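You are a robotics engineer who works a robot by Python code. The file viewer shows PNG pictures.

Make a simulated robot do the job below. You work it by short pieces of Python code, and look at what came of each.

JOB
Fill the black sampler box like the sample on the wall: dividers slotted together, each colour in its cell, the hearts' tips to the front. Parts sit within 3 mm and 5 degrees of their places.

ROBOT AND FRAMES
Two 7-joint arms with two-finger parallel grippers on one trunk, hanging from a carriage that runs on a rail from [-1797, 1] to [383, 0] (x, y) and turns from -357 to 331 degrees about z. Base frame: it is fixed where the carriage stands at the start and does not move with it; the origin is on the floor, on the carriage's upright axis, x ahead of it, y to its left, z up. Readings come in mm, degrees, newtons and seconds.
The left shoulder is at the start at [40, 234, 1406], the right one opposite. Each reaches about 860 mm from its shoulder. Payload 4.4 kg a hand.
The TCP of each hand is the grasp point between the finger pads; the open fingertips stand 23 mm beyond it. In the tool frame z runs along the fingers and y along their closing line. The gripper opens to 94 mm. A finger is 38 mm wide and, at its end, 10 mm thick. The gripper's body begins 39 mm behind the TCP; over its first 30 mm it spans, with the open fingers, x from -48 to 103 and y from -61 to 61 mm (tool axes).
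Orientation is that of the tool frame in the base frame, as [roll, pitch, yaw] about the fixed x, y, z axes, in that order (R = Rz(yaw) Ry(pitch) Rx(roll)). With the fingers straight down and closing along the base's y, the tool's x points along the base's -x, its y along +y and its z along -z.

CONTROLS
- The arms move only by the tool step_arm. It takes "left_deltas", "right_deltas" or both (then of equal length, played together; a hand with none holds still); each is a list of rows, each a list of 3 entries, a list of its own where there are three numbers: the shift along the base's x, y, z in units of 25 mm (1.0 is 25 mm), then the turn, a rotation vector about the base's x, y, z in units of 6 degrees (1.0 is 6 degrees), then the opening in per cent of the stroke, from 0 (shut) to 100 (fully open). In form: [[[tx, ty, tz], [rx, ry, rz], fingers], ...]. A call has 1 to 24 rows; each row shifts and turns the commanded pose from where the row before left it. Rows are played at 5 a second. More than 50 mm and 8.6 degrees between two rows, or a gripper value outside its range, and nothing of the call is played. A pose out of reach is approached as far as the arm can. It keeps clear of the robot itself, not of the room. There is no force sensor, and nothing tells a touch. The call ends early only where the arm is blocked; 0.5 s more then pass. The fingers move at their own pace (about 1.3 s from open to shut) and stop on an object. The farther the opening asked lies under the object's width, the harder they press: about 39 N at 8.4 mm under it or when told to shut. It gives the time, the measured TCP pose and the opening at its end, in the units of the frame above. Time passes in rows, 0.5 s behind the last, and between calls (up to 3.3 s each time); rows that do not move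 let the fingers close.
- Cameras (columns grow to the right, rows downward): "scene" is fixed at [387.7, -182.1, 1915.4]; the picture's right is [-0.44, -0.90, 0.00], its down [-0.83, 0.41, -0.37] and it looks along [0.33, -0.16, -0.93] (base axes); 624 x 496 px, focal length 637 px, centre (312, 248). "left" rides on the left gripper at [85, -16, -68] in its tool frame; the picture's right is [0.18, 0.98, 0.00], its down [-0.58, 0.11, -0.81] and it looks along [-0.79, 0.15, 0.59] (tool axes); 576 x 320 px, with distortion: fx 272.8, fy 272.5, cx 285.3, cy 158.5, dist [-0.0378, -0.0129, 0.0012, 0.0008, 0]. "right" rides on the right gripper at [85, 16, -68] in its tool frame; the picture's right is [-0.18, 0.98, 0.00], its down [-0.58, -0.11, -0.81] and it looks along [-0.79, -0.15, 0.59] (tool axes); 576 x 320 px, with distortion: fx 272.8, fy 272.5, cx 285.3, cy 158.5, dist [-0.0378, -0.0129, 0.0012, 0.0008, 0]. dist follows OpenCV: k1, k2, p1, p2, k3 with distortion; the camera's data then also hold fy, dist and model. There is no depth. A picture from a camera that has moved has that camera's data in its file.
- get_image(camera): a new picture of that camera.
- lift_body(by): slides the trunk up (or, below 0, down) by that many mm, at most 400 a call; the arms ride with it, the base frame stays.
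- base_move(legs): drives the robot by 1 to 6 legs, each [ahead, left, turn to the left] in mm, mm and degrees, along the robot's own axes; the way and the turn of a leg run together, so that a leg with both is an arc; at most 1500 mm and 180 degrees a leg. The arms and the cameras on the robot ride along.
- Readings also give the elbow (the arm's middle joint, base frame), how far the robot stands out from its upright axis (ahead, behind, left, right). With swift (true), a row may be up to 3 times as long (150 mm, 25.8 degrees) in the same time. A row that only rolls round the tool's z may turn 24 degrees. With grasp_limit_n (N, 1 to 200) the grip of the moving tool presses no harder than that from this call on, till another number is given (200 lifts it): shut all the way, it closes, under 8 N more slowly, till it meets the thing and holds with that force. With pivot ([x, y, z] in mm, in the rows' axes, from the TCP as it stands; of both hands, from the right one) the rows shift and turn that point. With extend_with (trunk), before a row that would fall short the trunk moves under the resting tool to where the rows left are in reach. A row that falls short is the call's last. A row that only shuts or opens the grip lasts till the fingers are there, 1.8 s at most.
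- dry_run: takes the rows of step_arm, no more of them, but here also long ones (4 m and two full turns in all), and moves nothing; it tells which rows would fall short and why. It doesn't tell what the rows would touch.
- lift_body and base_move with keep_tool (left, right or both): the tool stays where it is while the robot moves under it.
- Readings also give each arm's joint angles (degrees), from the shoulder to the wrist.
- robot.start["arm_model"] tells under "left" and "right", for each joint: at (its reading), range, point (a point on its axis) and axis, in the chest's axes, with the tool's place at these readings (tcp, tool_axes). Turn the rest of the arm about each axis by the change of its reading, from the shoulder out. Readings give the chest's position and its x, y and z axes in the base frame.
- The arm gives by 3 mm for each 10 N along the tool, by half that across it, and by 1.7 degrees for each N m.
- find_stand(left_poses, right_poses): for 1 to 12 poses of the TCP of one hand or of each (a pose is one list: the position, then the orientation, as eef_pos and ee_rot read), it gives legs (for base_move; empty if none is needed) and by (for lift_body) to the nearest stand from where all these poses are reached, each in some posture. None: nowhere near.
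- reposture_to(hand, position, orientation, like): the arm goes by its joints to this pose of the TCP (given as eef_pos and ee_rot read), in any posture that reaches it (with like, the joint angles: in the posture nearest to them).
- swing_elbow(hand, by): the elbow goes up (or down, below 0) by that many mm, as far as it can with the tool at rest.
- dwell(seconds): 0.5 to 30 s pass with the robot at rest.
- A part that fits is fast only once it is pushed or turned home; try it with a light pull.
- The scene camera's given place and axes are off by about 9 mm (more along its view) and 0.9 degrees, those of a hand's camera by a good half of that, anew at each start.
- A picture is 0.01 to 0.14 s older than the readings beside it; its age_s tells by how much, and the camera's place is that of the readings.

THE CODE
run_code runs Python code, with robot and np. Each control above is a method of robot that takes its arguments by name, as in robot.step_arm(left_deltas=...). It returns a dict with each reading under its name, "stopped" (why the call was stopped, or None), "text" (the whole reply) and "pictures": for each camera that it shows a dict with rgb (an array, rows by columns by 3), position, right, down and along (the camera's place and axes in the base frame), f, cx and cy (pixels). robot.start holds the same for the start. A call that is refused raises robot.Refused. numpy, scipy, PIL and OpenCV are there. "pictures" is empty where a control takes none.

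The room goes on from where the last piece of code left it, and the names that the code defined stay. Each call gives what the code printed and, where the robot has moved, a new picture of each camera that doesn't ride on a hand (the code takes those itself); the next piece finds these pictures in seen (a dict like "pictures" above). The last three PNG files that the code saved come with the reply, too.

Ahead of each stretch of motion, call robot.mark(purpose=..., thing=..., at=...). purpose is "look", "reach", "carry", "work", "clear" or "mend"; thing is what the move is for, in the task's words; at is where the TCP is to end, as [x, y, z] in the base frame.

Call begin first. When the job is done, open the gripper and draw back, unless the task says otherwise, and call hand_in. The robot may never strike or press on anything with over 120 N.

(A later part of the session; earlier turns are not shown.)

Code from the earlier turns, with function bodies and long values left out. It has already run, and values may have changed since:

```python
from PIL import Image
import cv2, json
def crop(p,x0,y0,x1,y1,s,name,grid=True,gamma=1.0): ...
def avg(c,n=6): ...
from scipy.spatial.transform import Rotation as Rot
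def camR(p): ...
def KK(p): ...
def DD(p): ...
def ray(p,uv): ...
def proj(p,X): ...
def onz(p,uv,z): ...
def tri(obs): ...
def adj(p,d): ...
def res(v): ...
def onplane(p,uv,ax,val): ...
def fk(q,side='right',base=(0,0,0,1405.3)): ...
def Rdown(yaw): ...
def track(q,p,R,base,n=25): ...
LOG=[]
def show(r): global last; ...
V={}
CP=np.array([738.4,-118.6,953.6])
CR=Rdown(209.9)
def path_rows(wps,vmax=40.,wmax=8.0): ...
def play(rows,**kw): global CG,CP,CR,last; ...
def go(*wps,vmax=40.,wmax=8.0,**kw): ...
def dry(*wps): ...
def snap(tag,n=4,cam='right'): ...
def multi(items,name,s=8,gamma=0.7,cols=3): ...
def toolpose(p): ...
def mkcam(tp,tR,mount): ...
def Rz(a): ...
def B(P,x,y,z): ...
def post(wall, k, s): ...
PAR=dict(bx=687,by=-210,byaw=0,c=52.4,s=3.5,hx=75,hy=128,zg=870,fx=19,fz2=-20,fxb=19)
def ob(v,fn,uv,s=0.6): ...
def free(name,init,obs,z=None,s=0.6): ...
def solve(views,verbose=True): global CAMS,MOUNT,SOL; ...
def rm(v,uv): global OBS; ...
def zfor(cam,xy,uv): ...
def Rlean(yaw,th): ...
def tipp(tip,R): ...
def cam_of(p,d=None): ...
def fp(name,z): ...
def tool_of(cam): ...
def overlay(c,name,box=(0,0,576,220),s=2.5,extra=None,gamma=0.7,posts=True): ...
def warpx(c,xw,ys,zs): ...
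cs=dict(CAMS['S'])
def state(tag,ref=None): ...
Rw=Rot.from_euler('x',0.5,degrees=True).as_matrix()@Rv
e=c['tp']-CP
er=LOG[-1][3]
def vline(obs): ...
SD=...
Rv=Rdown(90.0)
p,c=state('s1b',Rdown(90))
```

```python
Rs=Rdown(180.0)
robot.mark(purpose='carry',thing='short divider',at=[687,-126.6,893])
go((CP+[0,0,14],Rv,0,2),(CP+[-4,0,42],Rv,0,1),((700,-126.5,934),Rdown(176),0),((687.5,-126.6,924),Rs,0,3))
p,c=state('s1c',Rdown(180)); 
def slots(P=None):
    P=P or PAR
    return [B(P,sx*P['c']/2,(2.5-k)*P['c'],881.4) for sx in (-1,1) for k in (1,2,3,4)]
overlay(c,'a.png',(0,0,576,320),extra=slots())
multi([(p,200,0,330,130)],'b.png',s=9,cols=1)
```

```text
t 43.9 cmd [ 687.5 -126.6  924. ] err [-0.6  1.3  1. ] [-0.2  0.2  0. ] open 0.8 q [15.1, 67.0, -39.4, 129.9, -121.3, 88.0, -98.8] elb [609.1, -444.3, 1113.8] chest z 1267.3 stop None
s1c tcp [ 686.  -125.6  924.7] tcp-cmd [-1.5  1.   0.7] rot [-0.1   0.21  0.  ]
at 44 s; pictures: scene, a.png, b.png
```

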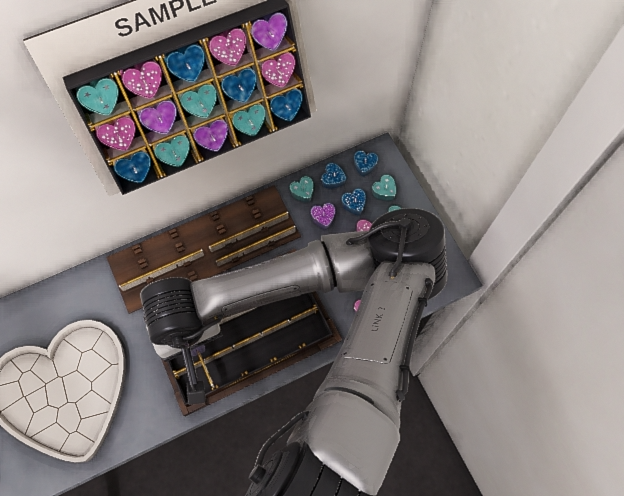

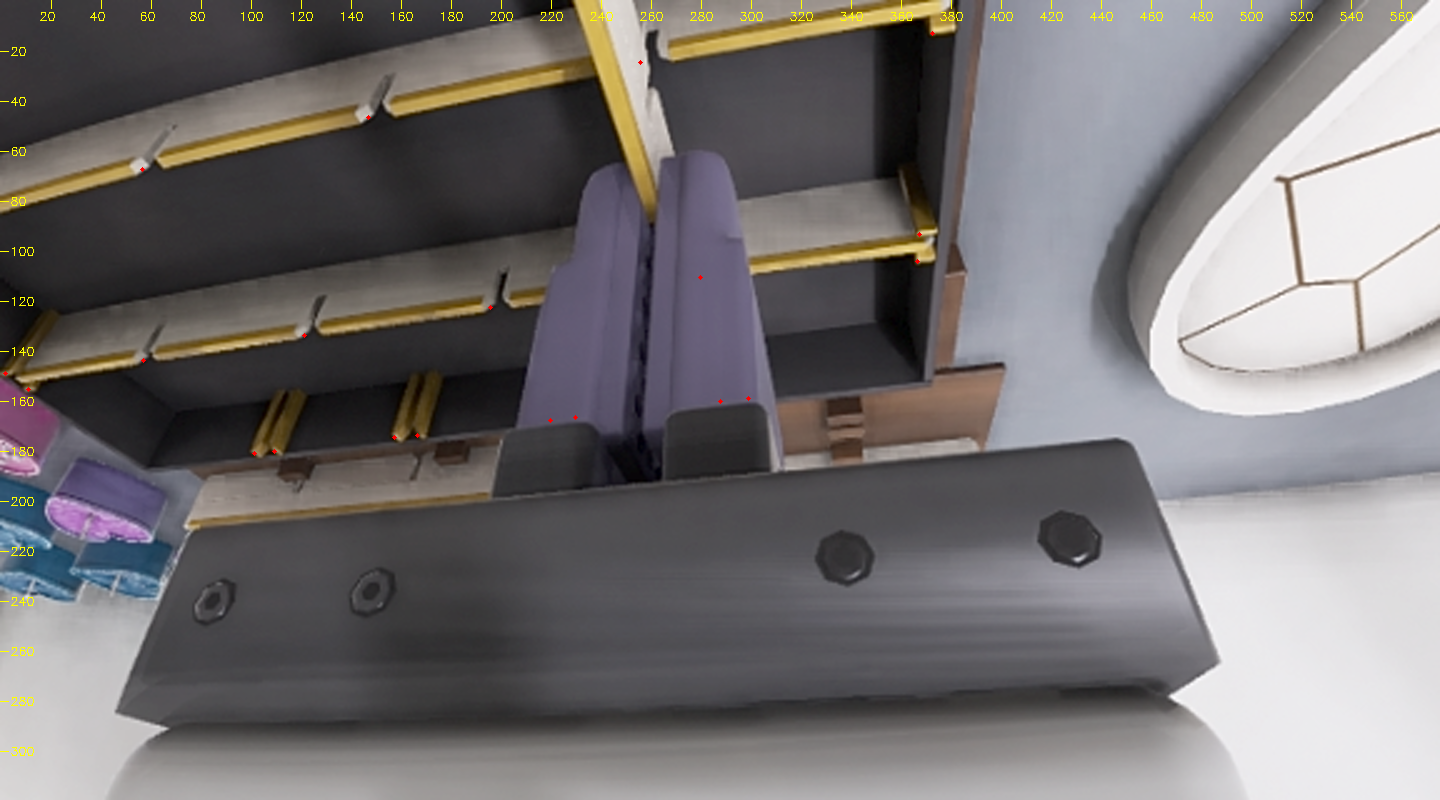

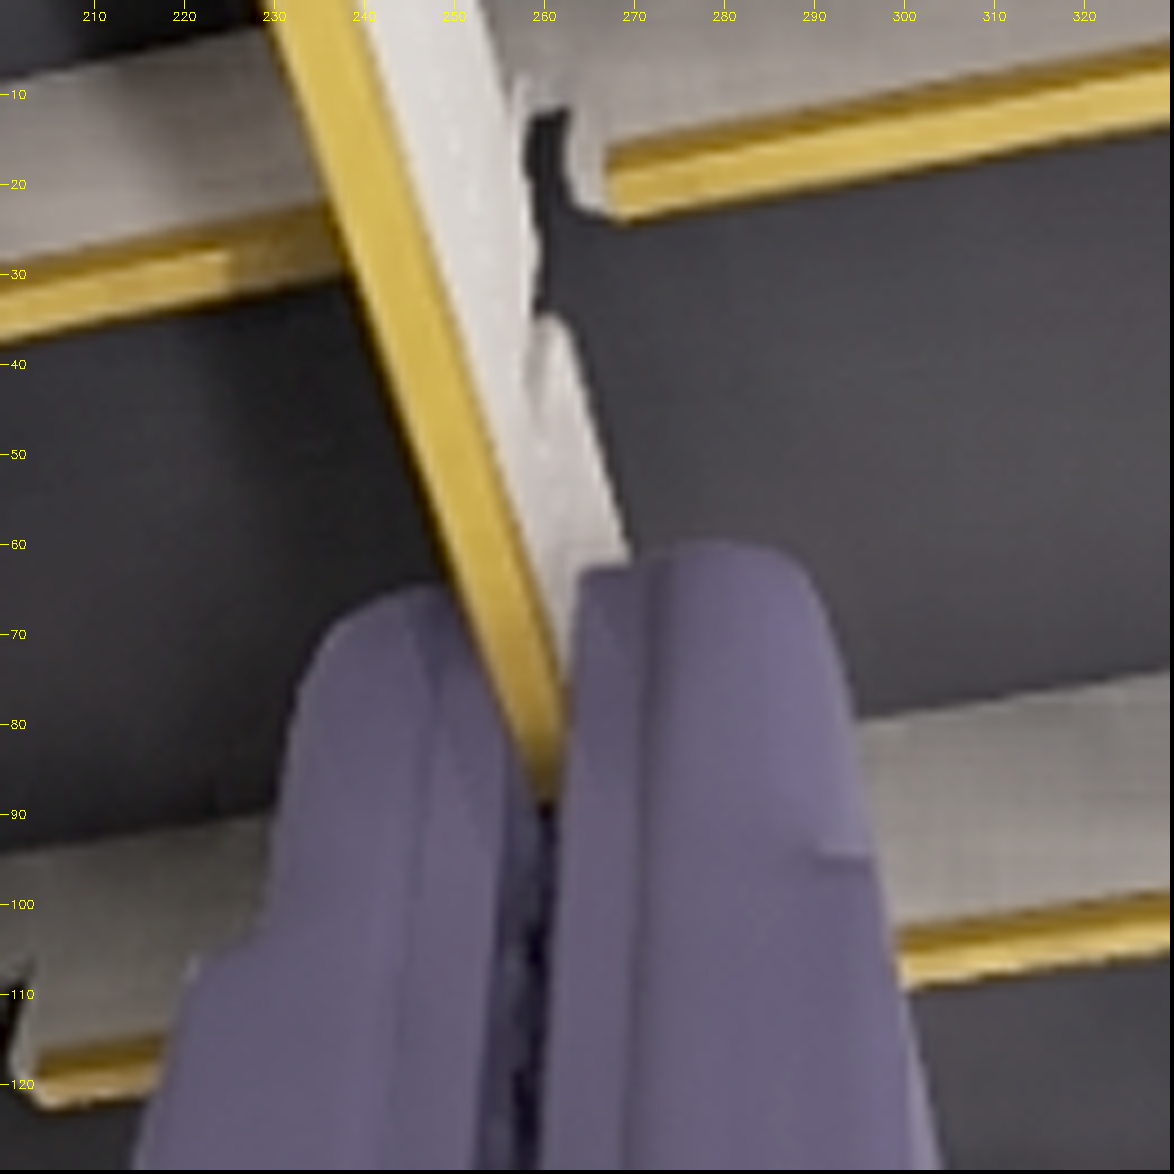

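```python
import itertools
def boxpts(x0,x1,y0,y1,z0,z1): return np.array(list(itertools.product((x0,x1),(y0,y1),(z0,z1))),float)
def fillhull(img,cam,pts,ss=1,val=1):
    dep=(pts-cam['position'])@camR(cam)[:,2]
    if dep.min()<12: return
    uv=proj(cam,pts); H,W=img.shape
    uv=(uv+0.5)*ss-0.5
    if uv[:,0].max()<0 or uv[:,1].max()<0 or uv[:,0].min()>W or uv[:,1].min()>H or np.abs(uv).max()>6000: return
    h=cv2.convexHull((uv*16).round().astype(np.int32)); cv2.fillConvexPoly(img,h,val,cv2.LINE_8,4)
def gripmask(op,held=None,dil=3):
    T=CAMS['T']; m=np.zeros((320,576),np.uint8); w=op/2
    for s in (1,-1):
        fillhull(m,T,boxpts(-18.5,18.5,s*w,s*(w+11),0,23.3)); fillhull(m,T,boxpts(-18.5,18.5,s*w,s*(w+13.5),-39,2)); fillhull(m,T,boxpts(-22,23.5,s*(w+2),s*(w+15),-39,-27))
    cv2.fillPoly(m,[np.array([(76,209),(452,173),(490,264),(470,277),(502,320),(40,320),(66,290),(45,284)])],1)
    for b in held or []: fillhull(m,T,b)
    return cv2.dilate(m,np.ones((2*dil+1,2*dil+1),np.uint8))>0
def gold(rgb):
    a=rgb.astype(np.float32); g=(np.minimum(a[...,0],a[...,1]*1.1)-a[...,2])/(a[...,0]+25)
    return np.clip((g-0.12)/0.26,0,1)
cp=PAR['c']; ZT=881.4
def strips(nshort=()):
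    L=[]
    for sx in (-1,1):
        e=[-126,-1.5*cp-3.5,-1.5*cp+3.5,-.5*cp-3.5,-.5*cp+3.5,.5*cp-3.5,.5*cp+3.5,1.5*cp-3.5,1.5*cp+3.5,126]
        for i in range(5): L.append(boxpts(sx*cp/2-1.3,sx*cp/2+1.3,e[2*i],e[2*i+1],ZT-2.2,ZT))
    for k in nshort:
        for a,b in ((-74.3,-26),(-26,26),(26,74.3)): L.append(boxpts(a,b,(2.5-k)*cp-1.3,(2.5-k)*cp+1.3,ZT-2.2,ZT))
    return L
def postboxes():
    L=[]
    for k in (1,2,3,4):
        for s in (1,-1): L.append(boxpts(s*72,s*77.5,(2.5-k)*cp-5.3,(2.5-k)*cp+5.3,857,ZT+.3))
    for sx in (1,-1):
        for s in (1,-1): L.append(boxpts(sx*cp/2-5.3,sx*cp/2+5.3,s*123.7,s*129,857,ZT+.3))
    return L
BOX=np.array([687.0,-204.2,0,-0.08])
def bT(v,pts): return pts@Rz(v[3]).T+v[:3]
def fitbox(c,op,held=None,nshort=(),name=None,extra_mask=None,init=None):
    G=cv2.GaussianBlur(gold(c['rgb']),(0,0),1.0); St=strips(nshort); ss=3
    v0=(BOX if init is None else init).copy()
    def rend(v):
        m=np.zeros((320*ss,576*ss),np.uint8)
        for b in St: fillhull(m,c,bT(v,b),ss,255)
        return cv2.GaussianBlur(cv2.resize(m,(576,320),interpolation=cv2.INTER_AREA).astype(np.float32)/255,(0,0),1.2)
    pm=np.zeros((320,576),np.uint8)
    for b in postboxes(): fillhull(pm,c,bT(v0,b))
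    W=(cv2.dilate((rend(v0)>0.3).astype(np.uint8),np.ones((13,13),np.uint8))>0)&~gripmask(op,held)&~(cv2.dilate(pm,np.ones((5,5),np.uint8))>0)
    if extra_mask is not None: W&=~extra_mask
    v=v0.copy(); sig=np.array([3,3,0.6,0.25]); st=np.array([.3,.3,.3,.15])
    for it in range(7):
        r=(rend(v)-G)[W]; J=np.array([((rend(v+d)-rend(v-d))[W])/(2*d.sum()) for d in np.diag(st)]).T
        s2=1.0; A=J.T@J/s2+np.diag(1/sig**2); dv=-np.linalg.solve(A,J.T@r/s2+(v-v0)/sig**2); v+=dv
        if np.abs(dv).max()<0.02: break
    print('box',v.round(2),'sd',np.sqrt(np.diag(np.linalg.inv(A))).round(2),'rms',np.sqrt((r**2).mean()).round(3),W.sum())
    if name:
        M=cv2.resize(rend(v),None,fx=2.5,fy=2.5,interpolation=cv2.INTER_CUBIC); crop(c,0,0,576,320,2.5,name,gamma=0.7); im=np.array(Image.open(name))
        Wb=cv2.resize(W.astype(np.uint8),None,fx=2.5,fy=2.5,interpolation=cv2.INTER_NEAREST)>0
        e=cv2.Canny((M>0.5).astype(np.uint8)*255,50,100)>0; im[e&Wb]=(255,0,0); Image.fromarray(im[:600]).save(name)
    return v
HD=[boxpts(a,a+26,-2.5,2.5,9,38) for a in range(-78,60,26)]
v=fitbox(c,0.8,HD,name='a.png')
for k,op,h in (('s1a',14.6,None),('s1b',0.7,HD)): fitbox(cam_of(V[k]),op,h)
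T=CAMS['T']; print('slot in tool',onplane(T,[(259.3,33.5),(258.8,45),(258,35),(262,35)],1,1.2),onplane(T,[(259.3,33.5),(262.3,36),(258.5,24)],2,35.6))
```

```text
box [ 687.24 -204.33    0.02   -0.16] sd [0.12 0.24 0.18 0.04] rms 0.09 12610
box [ 687.89 -203.15    0.05    0.06] sd [0.32 0.26 0.23 0.11] rms 0.119 7393
box [ 686.16 -204.32   -0.58   -0.12] sd [0.4  0.32 0.24 0.13] rms 0.138 5985
slot in tool [[26.84  1.2  29.83]
 [26.17  1.2  22.92]
 [28.09  1.2  26.61]
 [23.52  1.2  34.46]] [[23.75  0.07 35.6 ]
 [22.45  1.   35.6 ]
 [27.71  0.79 35.6 ]]
at 44 s; pictures: a.png
```

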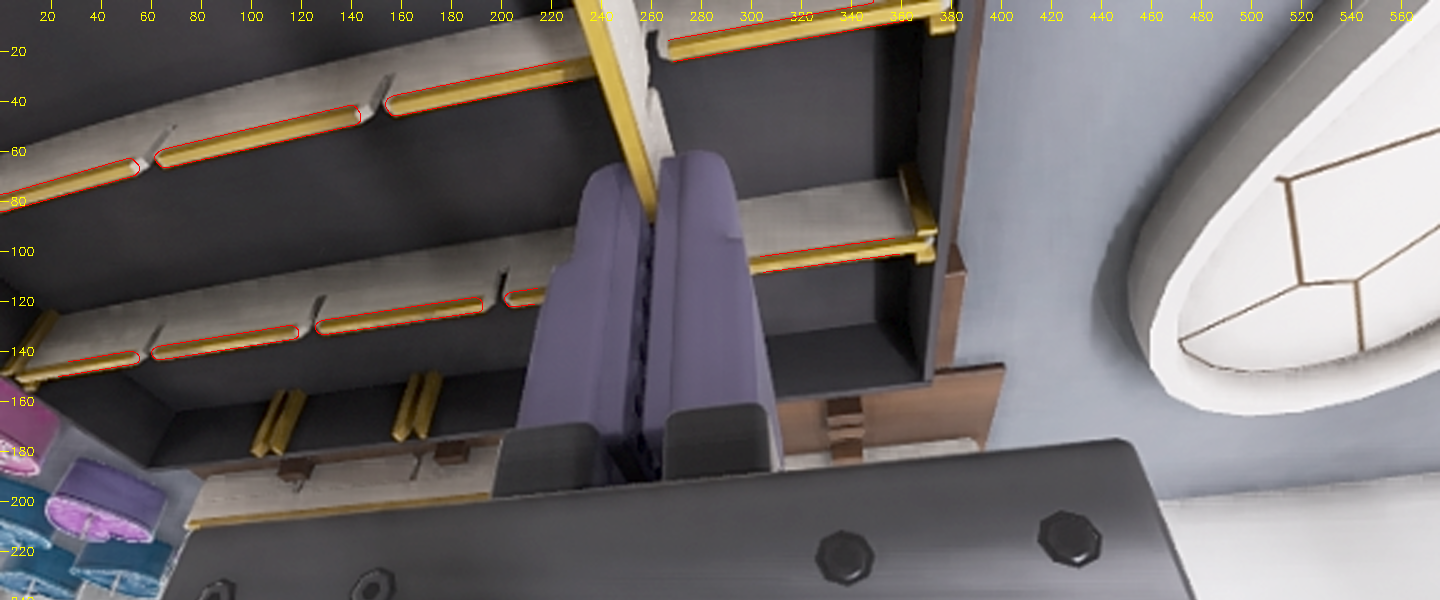

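```python
BOX=np.array([687.1,-204.2,0,-0.12])
def seat(tag,xy,zb,nshort,Rs):
    """zb: tool z of the divider's lower edge"""
    go((np.r_[xy,ZT+zb+2],Rs,0,1),(np.r_[xy,ZT+zb-6.5],Rs,0,3))
    p,c=state(tag+'1',Rdown(180)); v=fitbox(c,0.8,HD,nshort); e=c['tp']-CP; er=LOG[-1][3]
    if e[2]<2.0 and np.abs(er).max()<0.45:
        go((np.r_[xy,857.4+zb+3],Rs,0,3),(np.r_[xy,857.4+zb-2.2],Rs,0,2))
        p,c=state(tag+'2',Rdown(180)); v=fitbox(c,0.8,HD,nshort); print('lower edge at',c['tp'][2]-zb-v[2])
    overlay(c,'a.png',(0,0,576,220),posts=False,extra=[bT(v,np.array([0,0,ZT]))])
    return p,c
Rs=Rdown(179.88)
p,c=seat('s1d',[687.7,-126.8],35.6,(),Rs)
```

```text
t 45.0 cmd [ 687.7 -126.8  910.5] err [-1.3  1.1  0.2] [-0.2   0.2   0.12] open 0.8 q [14.3, 66.3, -40.2, 128.5, -122.8, 86.8, -99.3] elb [609.7, -441.8, 1110.7] chest z 1267.3 stop None
s1d1 tcp [ 686.4 -126.1  911.4] tcp-cmd [-1.3  0.7  0.9] rot [-0.13  0.25  0.01]
box [ 686.66 -204.64   -0.28   -0.1 ] sd [0.12 0.23 0.17 0.04] rms 0.09 13312
t 46.3 cmd [ 687.7 -126.8  890.8] err [0.4 1.7 1.9] [-0.2   0.    0.12] open 0.8 q [13.2, 65.2, -41.4, 126.5, -125.1, 85.0, -100.1] elb [605.0, -438.0, 1101.9] chest z 1267.4 stop None
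s1d2 tcp [ 686.6 -125.7  892. ] tcp-cmd [-1.1  1.1  1.2] rot [-0.1   0.04  0.03]
box [ 686.25 -203.86   -0.9    -0.09] sd [0.12 0.23 0.14 0.04] rms 0.103 13333
lower edge at 857.3353588167124
at 46 s; pictures: scene, a.png
```

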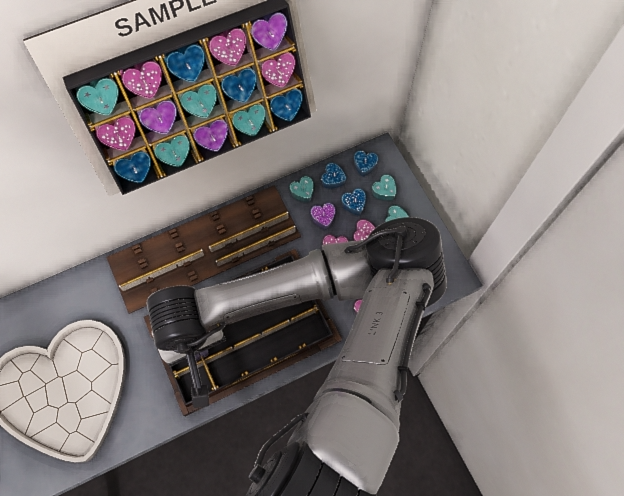

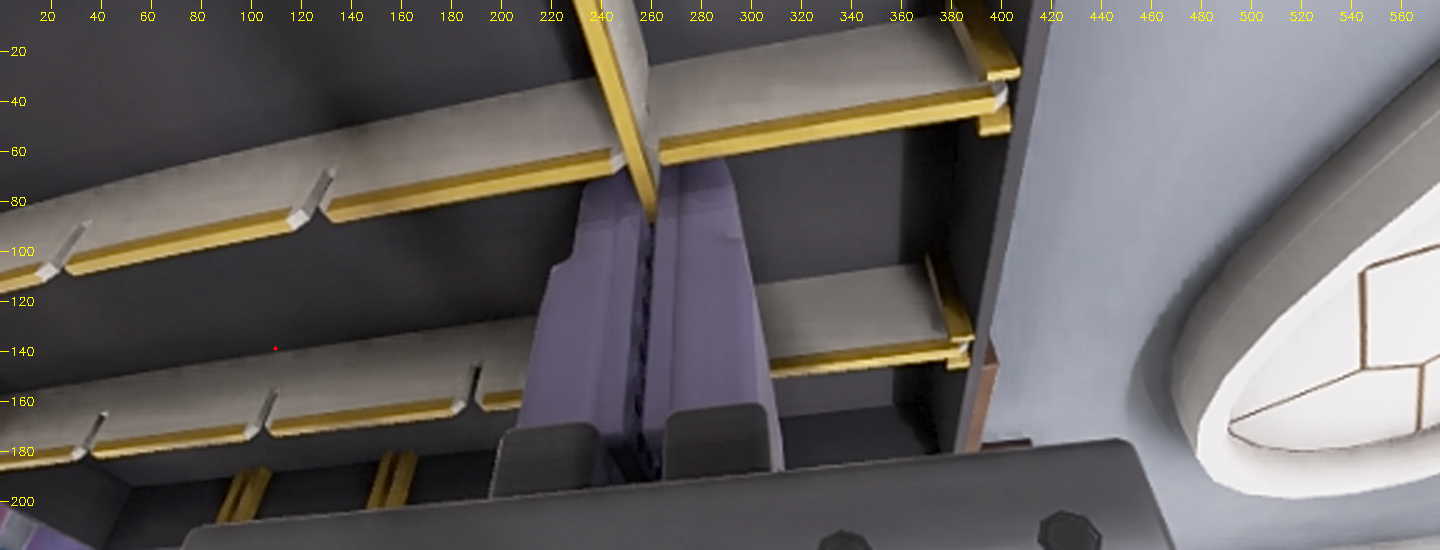

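```python
OFF=np.array([-0.9,0.5,0.9])
def fetch_short(key,k,tag,nshort):
    global Rs
    xy=SD[key]; Rv=Rdown(90)
    robot.mark(purpose='clear',thing='short divider',at=list(CP+[0,0,32]))
    go((CP+[0,0,1.5],CR,15,1),(CP+[0,0,1.5],CR,15,1),(CP+[0,0,31],CR,15,2))
    g=np.r_[xy,889.5]-OFF
    robot.mark(purpose='reach',thing='short divider',at=list(g))
    go((g+[-3,0,27],Rv,15),(g+[0,0,16],Rv,15,1),(g,Rv,15,3),(g,Rv,0,1))
    p,c=state(tag+'b',Rdown(90)); off=xy[1]-c['tp'][1]; zb=c['tp'][2]-854.2
    t=bT(BOX,np.array([0,(2.5-k)*cp,0])); print('centre x_t',off,'zb',zb,'target',t)
    h=np.array([t[0]+off,t[1],924])-OFF*[1,1,0]; Rs=Rdown(180+BOX[3])
    robot.mark(purpose='carry',thing='short divider',at=[h[0],h[1],893])
    go((CP+[0,0,14],Rv,0,2),(CP+[-4,0,42],Rv,0,1),(h+[10,0,10],Rdown(176),0),(h,Rs,0,3))
    p,c=state(tag+'c',Rdown(180)); v=fitbox(c,0.8,HD,nshort,name='a.png')
    t=bT(v,np.array([0,(2.5-k)*cp,0])); print('seen target tcp',t[:2]+[off,0],'is',c['tp'][:2])
    multi([(V['s1c'],225,0,300,95),(p,225,0,300,95)],'b.png',s=8,cols=2)
    return off,zb
BOX=np.array([686.8,-204.2,0,-0.1])
off,zb=fetch_short('BL',2,'s2',(1,))
```

```text
t 47.6 cmd [ 687.7 -126.8  921.8] err [0.4 0.9 0.5] [-0.1  -0.1   0.02] open 14.8 q [15.3, 66.9, -39.8, 129.6, -121.7, 87.8, -98.7] elb [612.8, -443.9, 1113.3] chest z 1267.3 stop None
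t 51.7 cmd [ 842.9 -123.2  888.6] err [-0.1 -0.5  1.4] [-0.2 -0.   0.1] open 0.7 q [22.0, 51.4, -28.4, 98.0, -125.5, 93.9, -36.4] elb [625.6, -369.9, 1050.7] chest z 1265.9 stop None
s2b tcp [ 842.3 -123.7  890.3] tcp-cmd [-0.6 -0.4  1.7] rot [-0.16 -0.05  0.14]
centre x_t 0.9169739468068769 zb 36.06627850859741 target [ 686.85 -178.33    0.  ]
t 55.5 cmd [ 688.7 -178.8  924. ] err [0.  1.6 0.1] [ 0.   0.  -0.1] open 0.7 q [4.6, 77.7, -33.2, 130.7, -118.4, 77.6, -101.9] elb [594.2, -477.3, 1168.7] chest z 1265.4 stop None
s2c tcp [ 688.2 -177.7  924.4] tcp-cmd [-0.5  1.1  0.4] rot [-0.03  0.02 -0.18]
box [ 686.19 -202.76    0.01   -0.08] sd [0.08 0.06 0.13 0.03] rms 0.097 15105
seen target tcp [ 687.14 -176.89] is [ 688.16 -177.7 ]
at 56 s; pictures: scene, a.png, b.png
```

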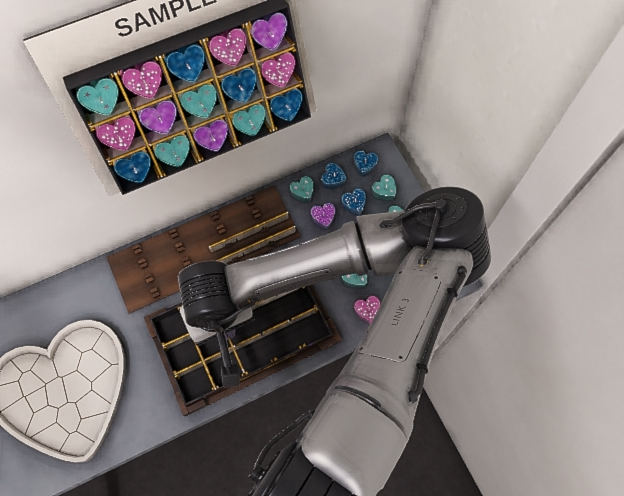

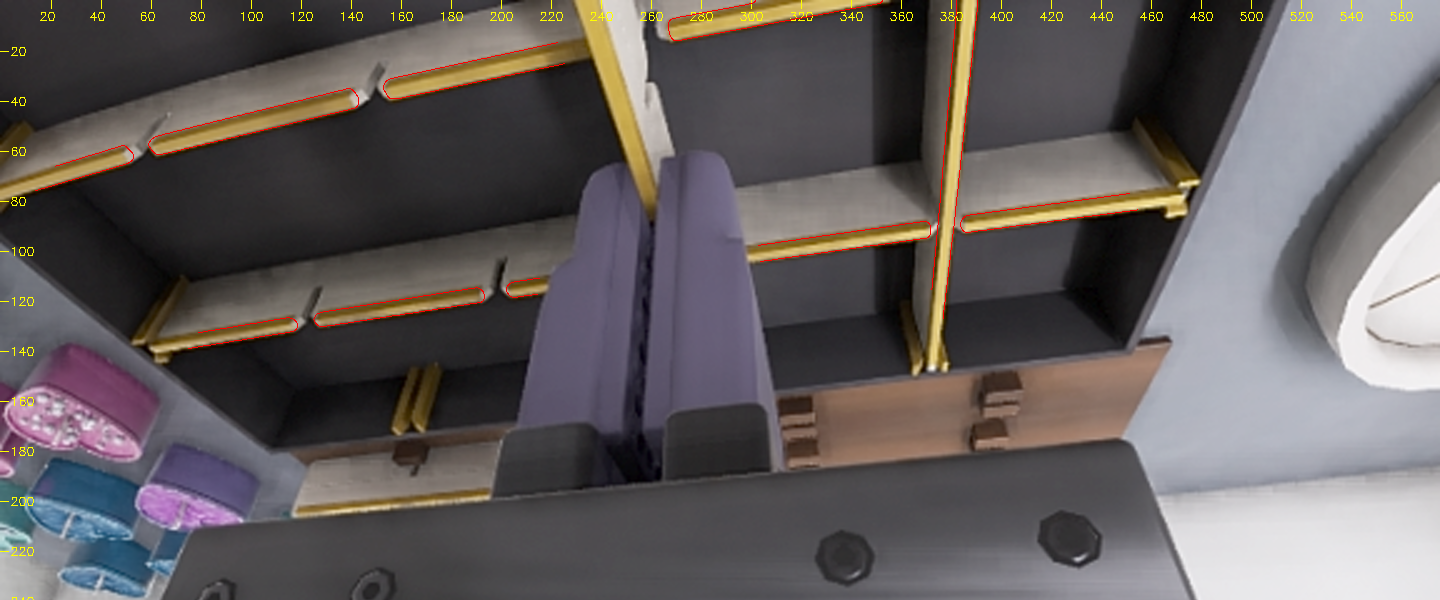

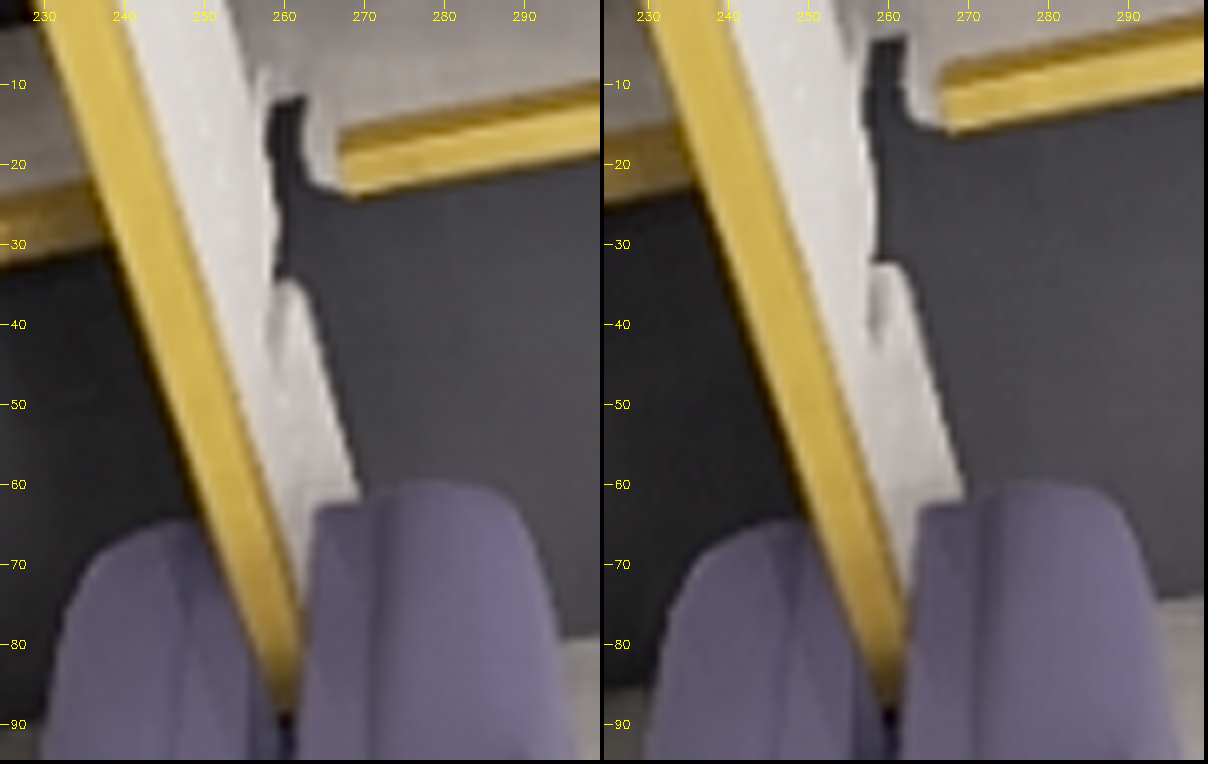

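```python
p,c=seat('s2d',[687.5,-178.1],35.7,(1,),Rs)
```

```text
t 56.7 cmd [ 687.5 -178.1  910.6] err [0.  0.2 2. ] [-0.1  0.1  0. ] open 0.7 q [4.1, 76.2, -34.1, 129.5, -120.1, 77.2, -102.3] elb [590.8, -477.7, 1163.9] chest z 1265.4 stop None
s2d1 tcp [ 687.3 -178.   912.4] tcp-cmd [-0.2  0.1  1.8] rot [-0.05  0.13 -0.1 ]
box [ 685.91 -203.72    0.63   -0.08] sd [0.07 0.06 0.11 0.03] rms 0.098 18515
t 57.8 cmd [ 687.5 -178.1  890.9] err [-0.8  0.6  2.8] [-0.  -0.1 -0.1] open 0.5 q [3.3, 74.5, -35.3, 127.6, -122.6, 76.1, -102.8] elb [591.8, -475.7, 1151.1] chest z 1265.5 stop None
s2d2 tcp [ 686.5 -177.7  893.4] tcp-cmd [-1.   0.4  2.5] rot [-0.04 -0.08 -0.21]
box [ 685.28 -203.27    0.56   -0.06] sd [0.07 0.05 0.09 0.03] rms 0.109 21390
lower edge at 857.1590183289579
at 58 s; pictures: scene, a.png
```

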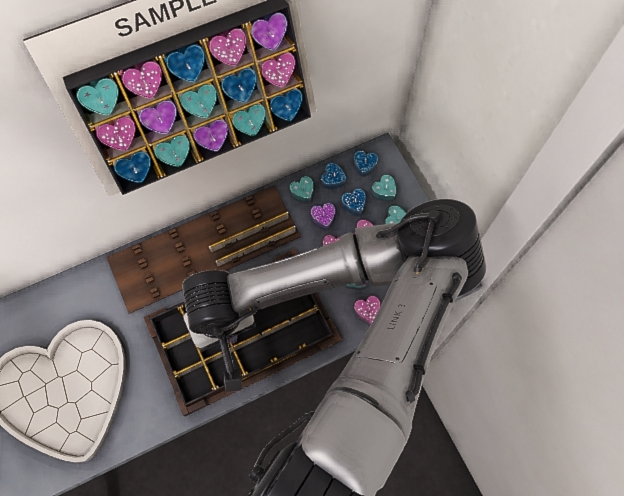

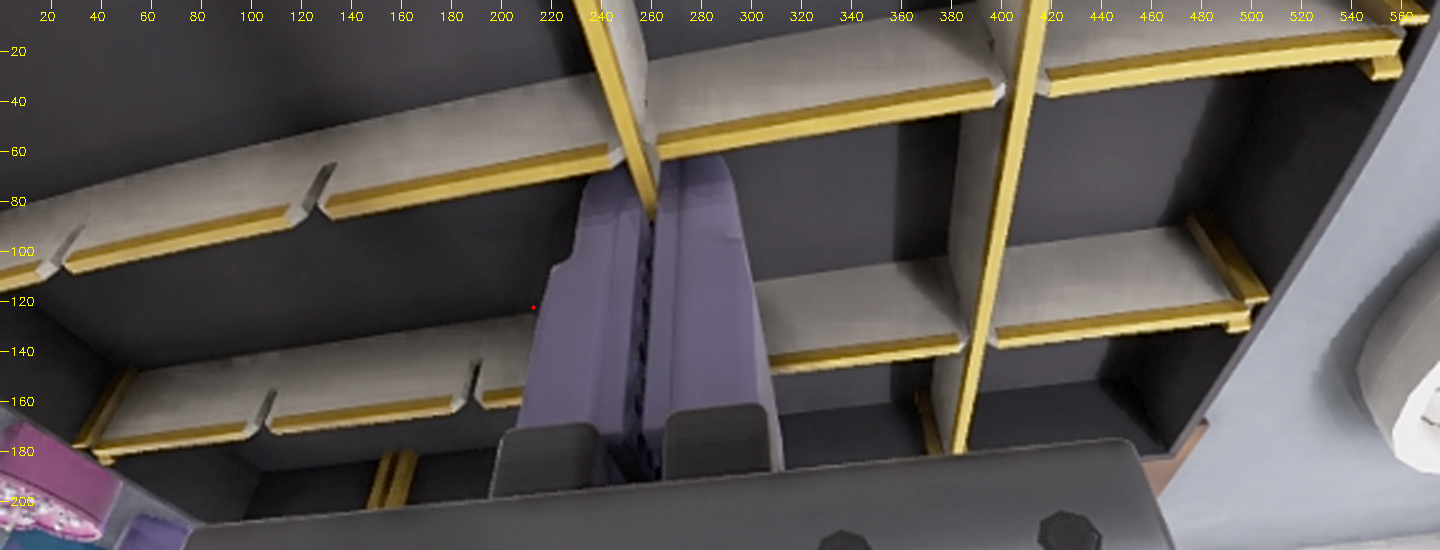

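```python
BOX=np.array([686.0,-203.4,0,-0.08]); OFF=np.array([-0.7,0.3,1.2])
off,zb=fetch_short('FR',3,'s3',(1,2))
```

```text
t 59.1 cmd [ 687.5 -178.1  921.9] err [-0.3  0.7  1.1] [-0.  -0.2 -0.1] open 14.6 q [4.8, 77.4, -33.5, 130.9, -119.0, 77.8, -101.6] elb [594.1, -477.6, 1170.1] chest z 1265.4 stop None
t 63.3 cmd [ 812.7 -288.5  888.3] err [-1.1  0.1  1.9] [-0.   0.1  0.3] open 1.1 q [-1.4, 79.7, -24.8, 102.2, -106.7, 67.2, -42.6] elb [589.6, -488.8, 1185.6] chest z 1266.3 stop None
s3b tcp [ 811.6 -288.5  890.2] tcp-cmd [-1.1  0.   1.9] rot [0.1  0.07 0.27]
centre x_t 0.2751471107417842 zb 36.031610308496965 target [ 685.96 -229.27    0.  ]
t 67.0 cmd [ 686.9 -229.6  924. ] err [-0.6  1.3  1.7] [ 0.    0.1  -0.02] open 0.7 q [-8.7, 90.9, -28.8, 130.5, -115.6, 61.8, -103.3] elb [595.1, -493.8, 1251.1] chest z 1266.3 stop None
s3c tcp [ 685.5 -228.4  925.4] tcp-cmd [-1.4  1.2  1.4] rot [0.02 0.18 0.  ]
box [ 685.95 -203.6     0.4    -0.08] sd [0.09 0.07 0.12 0.04] rms 0.103 16983
seen target tcp [ 686.19 -229.47] is [ 685.5  -228.38]
at 67 s; pictures: scene, a.png, b.png
```

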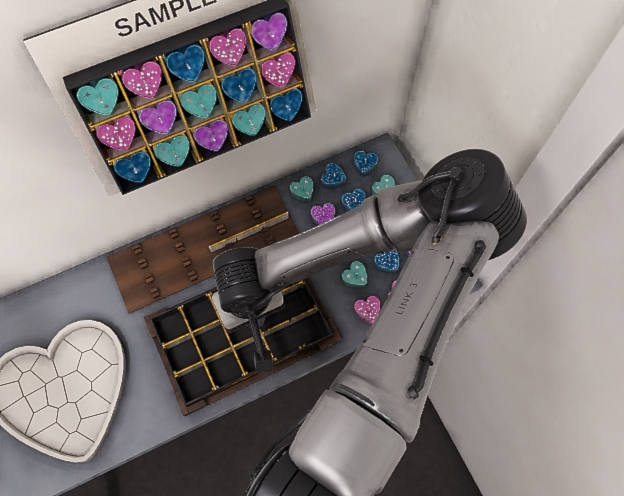

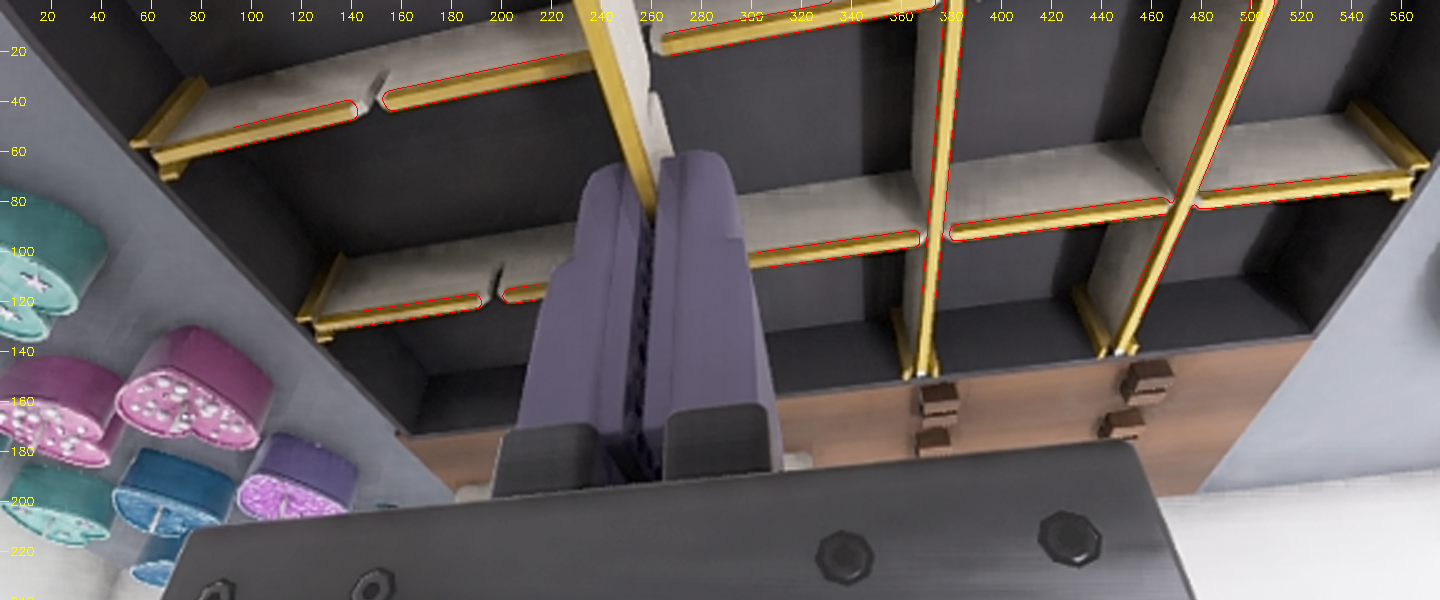

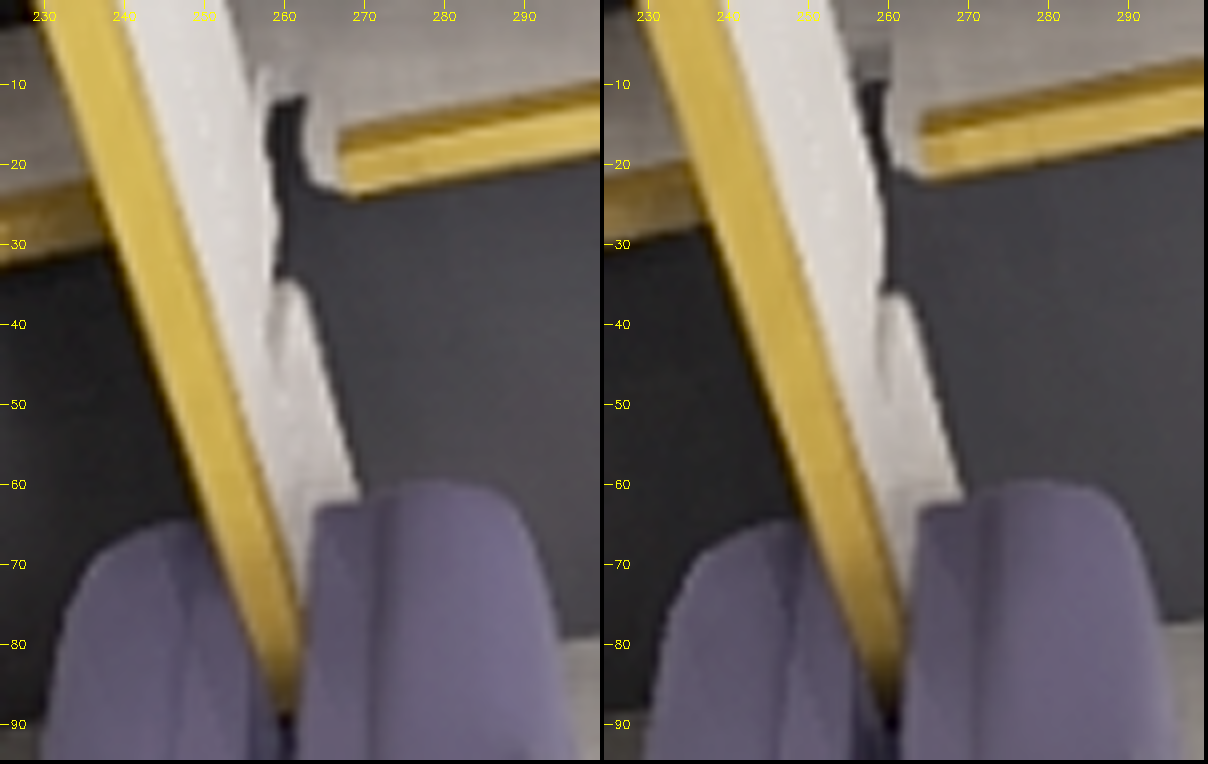

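```python
p,c=seat('s3d',[686.4,-230.2],35.6,(1,2),Rs)
```

```text
t 68.2 cmd [ 686.4 -230.2  910.5] err [-0.4  1.9  1.8] [-0.1   0.2  -0.02] open 0.7 q [-9.1, 88.6, -29.2, 129.1, -117.4, 62.3, -103.9] elb [591.7, -496.5, 1238.9] chest z 1266.3 stop None
s3d1 tcp [ 685.3 -229.5  911.3] tcp-cmd [-1.1  0.7  0.8] rot [-0.08  0.23 -0.09]
box [ 685.83 -203.66    0.1    -0.14] sd [0.07 0.06 0.09 0.03] rms 0.099 21649
t 69.5 cmd [ 686.4 -230.2  890.8] err [-0.7  0.7 -0.1] [-0.1   0.2  -0.02] open 0.7 q [-9.2, 85.0, -29.9, 126.9, -119.8, 63.3, -104.9] elb [588.5, -493.7, 1216.5] chest z 1266.4 stop None
s3d2 tcp [ 686.3 -229.2  891.8] tcp-cmd [-0.1  1.   1. ] rot [-0.12  0.19 -0.07]
box [ 686.4  -203.26   -0.27   -0.11] sd [0.06 0.05 0.07 0.03] rms 0.121 25810
lower edge at 856.4415741521083
at 69 s; pictures: scene, a.png
```

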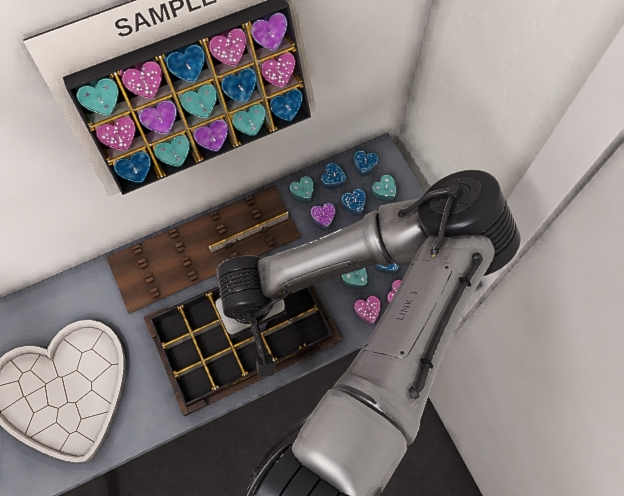

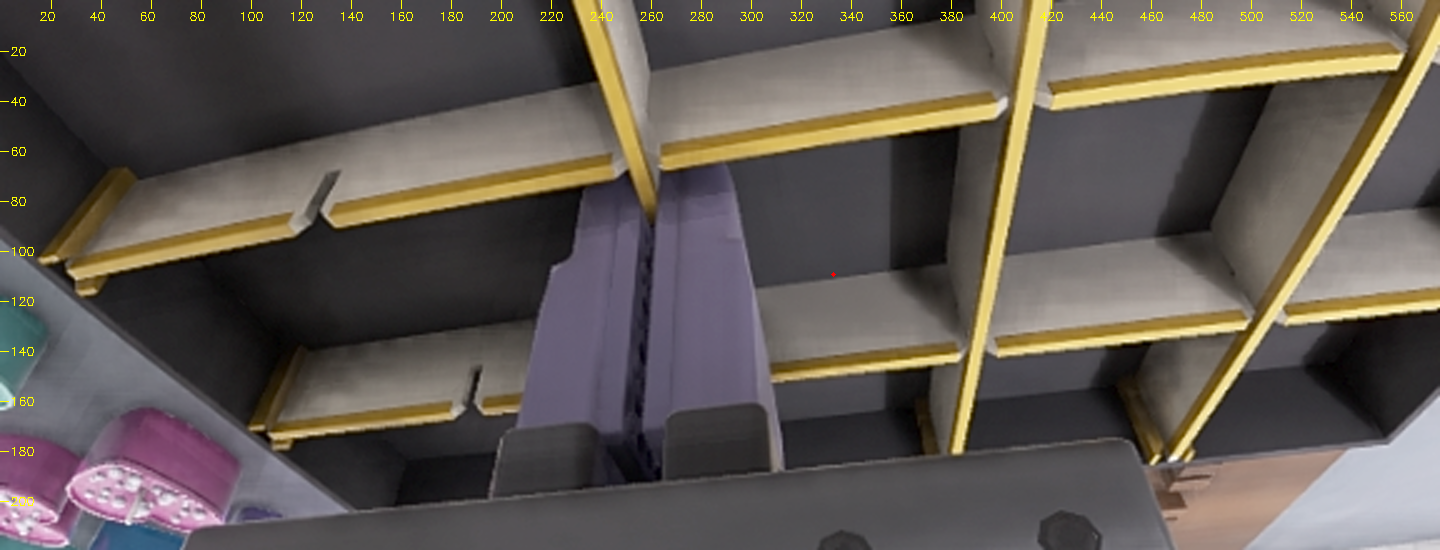

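```python
BOX=np.array([686.0,-203.5,0,-0.1]); OFF=np.array([-0.8,0.6,1.2])
off,zb=fetch_short('BR',4,'s4',(1,2,3))
```

```text
t 70.7 cmd [ 686.4 -230.2  921.8] err [-2.   1.2  0.5] [-0.1   0.1  -0.02] open 14.8 q [-8.7, 90.4, -29.0, 130.5, -116.3, 62.1, -103.0] elb [593.0, -493.9, 1250.5] chest z 1266.3 stop None
t 74.9 cmd [ 842.7 -288.8  888.3] err [-0.6 -0.4  1.9] [-0.   0.   0.1] open 1.0 q [4.1, 74.6, -24.0, 96.1, -108.2, 72.8, -47.5] elb [591.0, -475.2, 1156.8] chest z 1266.3 stop None
s4b tcp [ 841.4 -289.7  890. ] tcp-cmd [-1.3 -0.9  1.7] rot [0.01 0.04 0.13]
centre x_t 1.4605273582910172 zb 35.8453328645935 target [ 685.86 -281.11    0.  ]
t 78.8 cmd [ 688.1 -281.7  924. ] err [-0.5  0.3  0.5] [0.2 0.3 0.1] open 0.9 q [-13.2, 103.7, -35.7, 127.8, -112.7, 43.5, -105.5] elb [604.9, -480.4, 1331.1] chest z 1267.2 stop None
s4c tcp [ 687.7 -280.6  924.6] tcp-cmd [-0.5  1.1  0.6] rot [0.22 0.23 0.  ]
box [ 685.3  -203.67    0.09   -0.05] sd [0.11 0.09 0.13 0.05] rms 0.102 14849
seen target tcp [ 686.69 -281.28] is [ 687.66 -280.57]
at 79 s; pictures: scene, a.png, b.png
```

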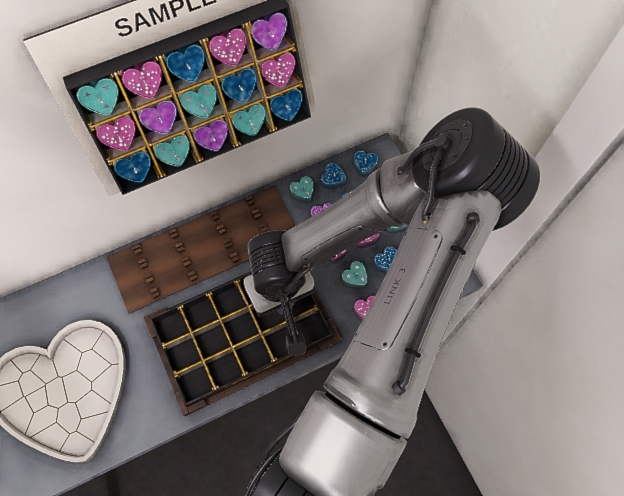

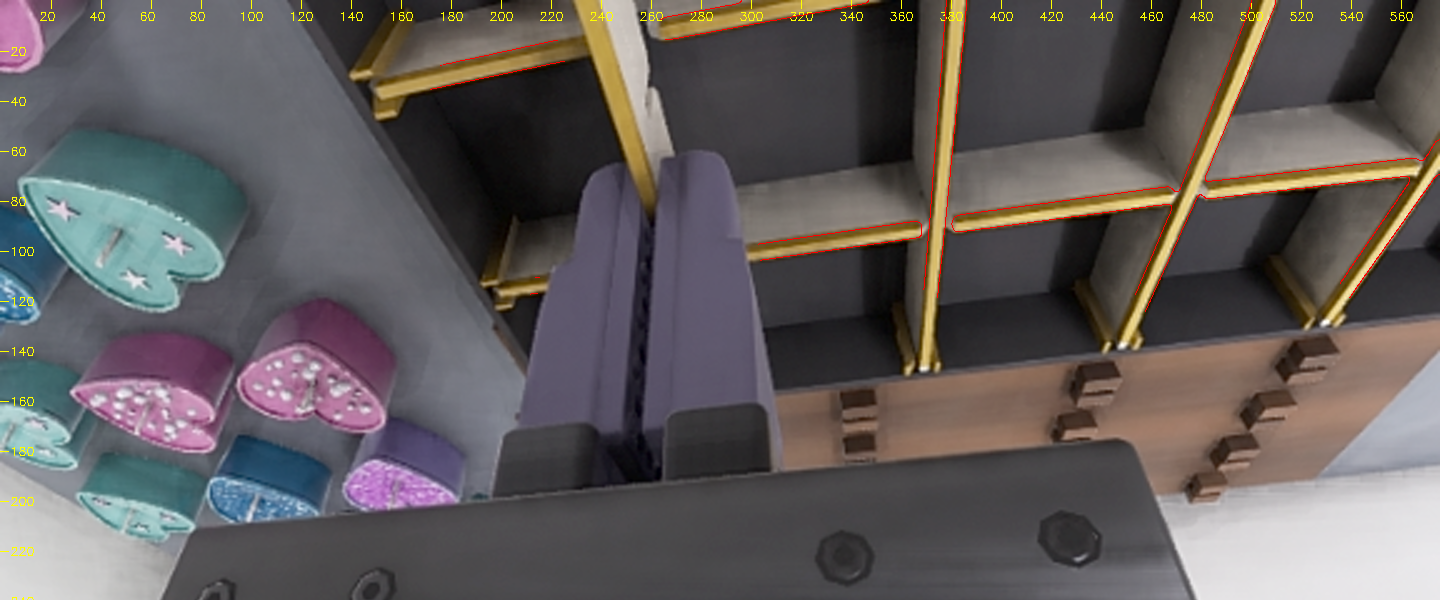

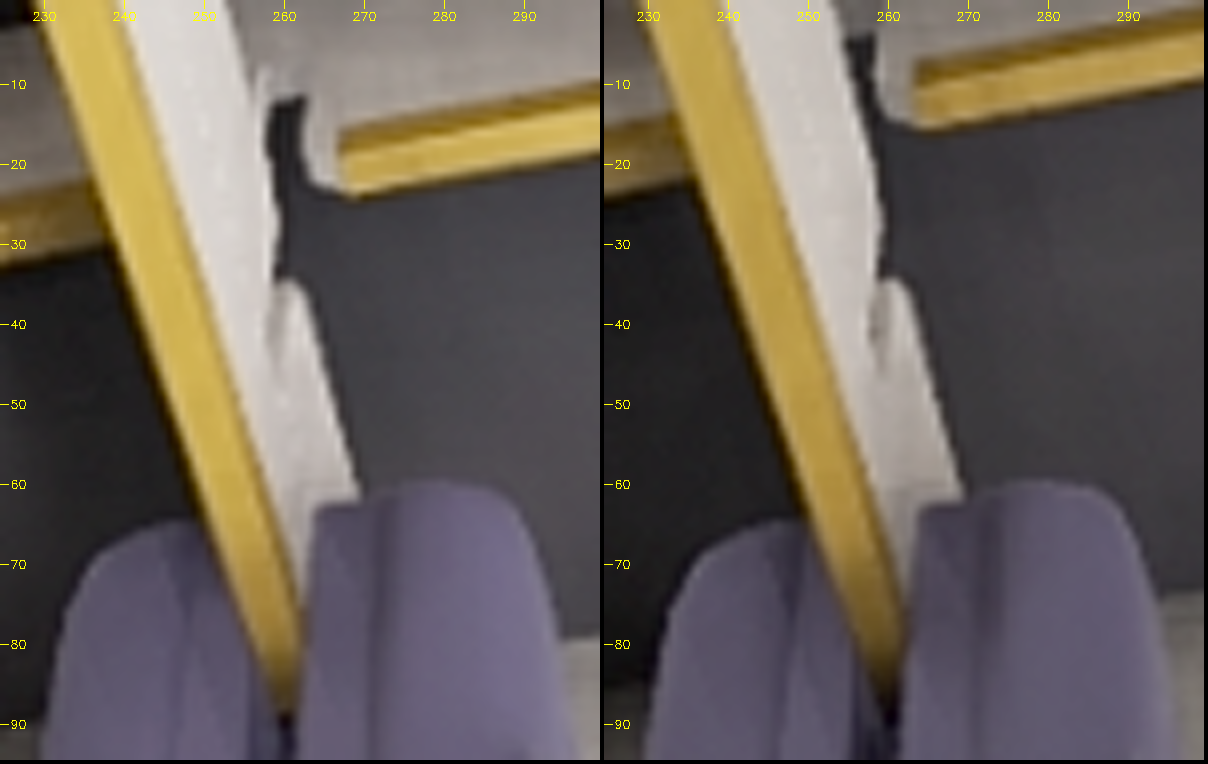

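```python
p,c=seat('s4d',[686.5,-282.1],35.6,(1,2,3),Rs)
```

```text
t 80.0 cmd [ 686.5 -282.1  910.5] err [ 1.9 -0.4  1.5] [0.2 0.2 0.1] open 0.9 q [-13.8, 101.4, -35.6, 126.7, -114.7, 44.3, -105.3] elb [603.2, -482.8, 1314.3] chest z 1267.2 stop None
s4d1 tcp [ 687.9 -282.3  911.9] tcp-cmd [ 1.4 -0.2  1.4] rot [0.22 0.21 0.05]
box [ 686.88 -204.4     0.28   -0.03] sd [0.09 0.07 0.11 0.04] rms 0.099 17791
t 81.2 cmd [ 686.5 -282.1  890.8] err [-0.3 -0.5  1.2] [0.2 0.3 0.1] open 0.9 q [-14.7, 97.5, -35.1, 124.8, -117.0, 45.8, -105.7] elb [598.8, -491.8, 1290.3] chest z 1267.2 stop None
s4d2 tcp [ 686.  -282.   892.6] tcp-cmd [-0.5  0.1  1.8] rot [0.22 0.23 0.03]
box [ 685.69 -204.      0.02   -0.07] sd [0.07 0.06 0.08 0.04] rms 0.118 21975
lower edge at 856.9785203306544
at 81 s; pictures: scene, a.png
```

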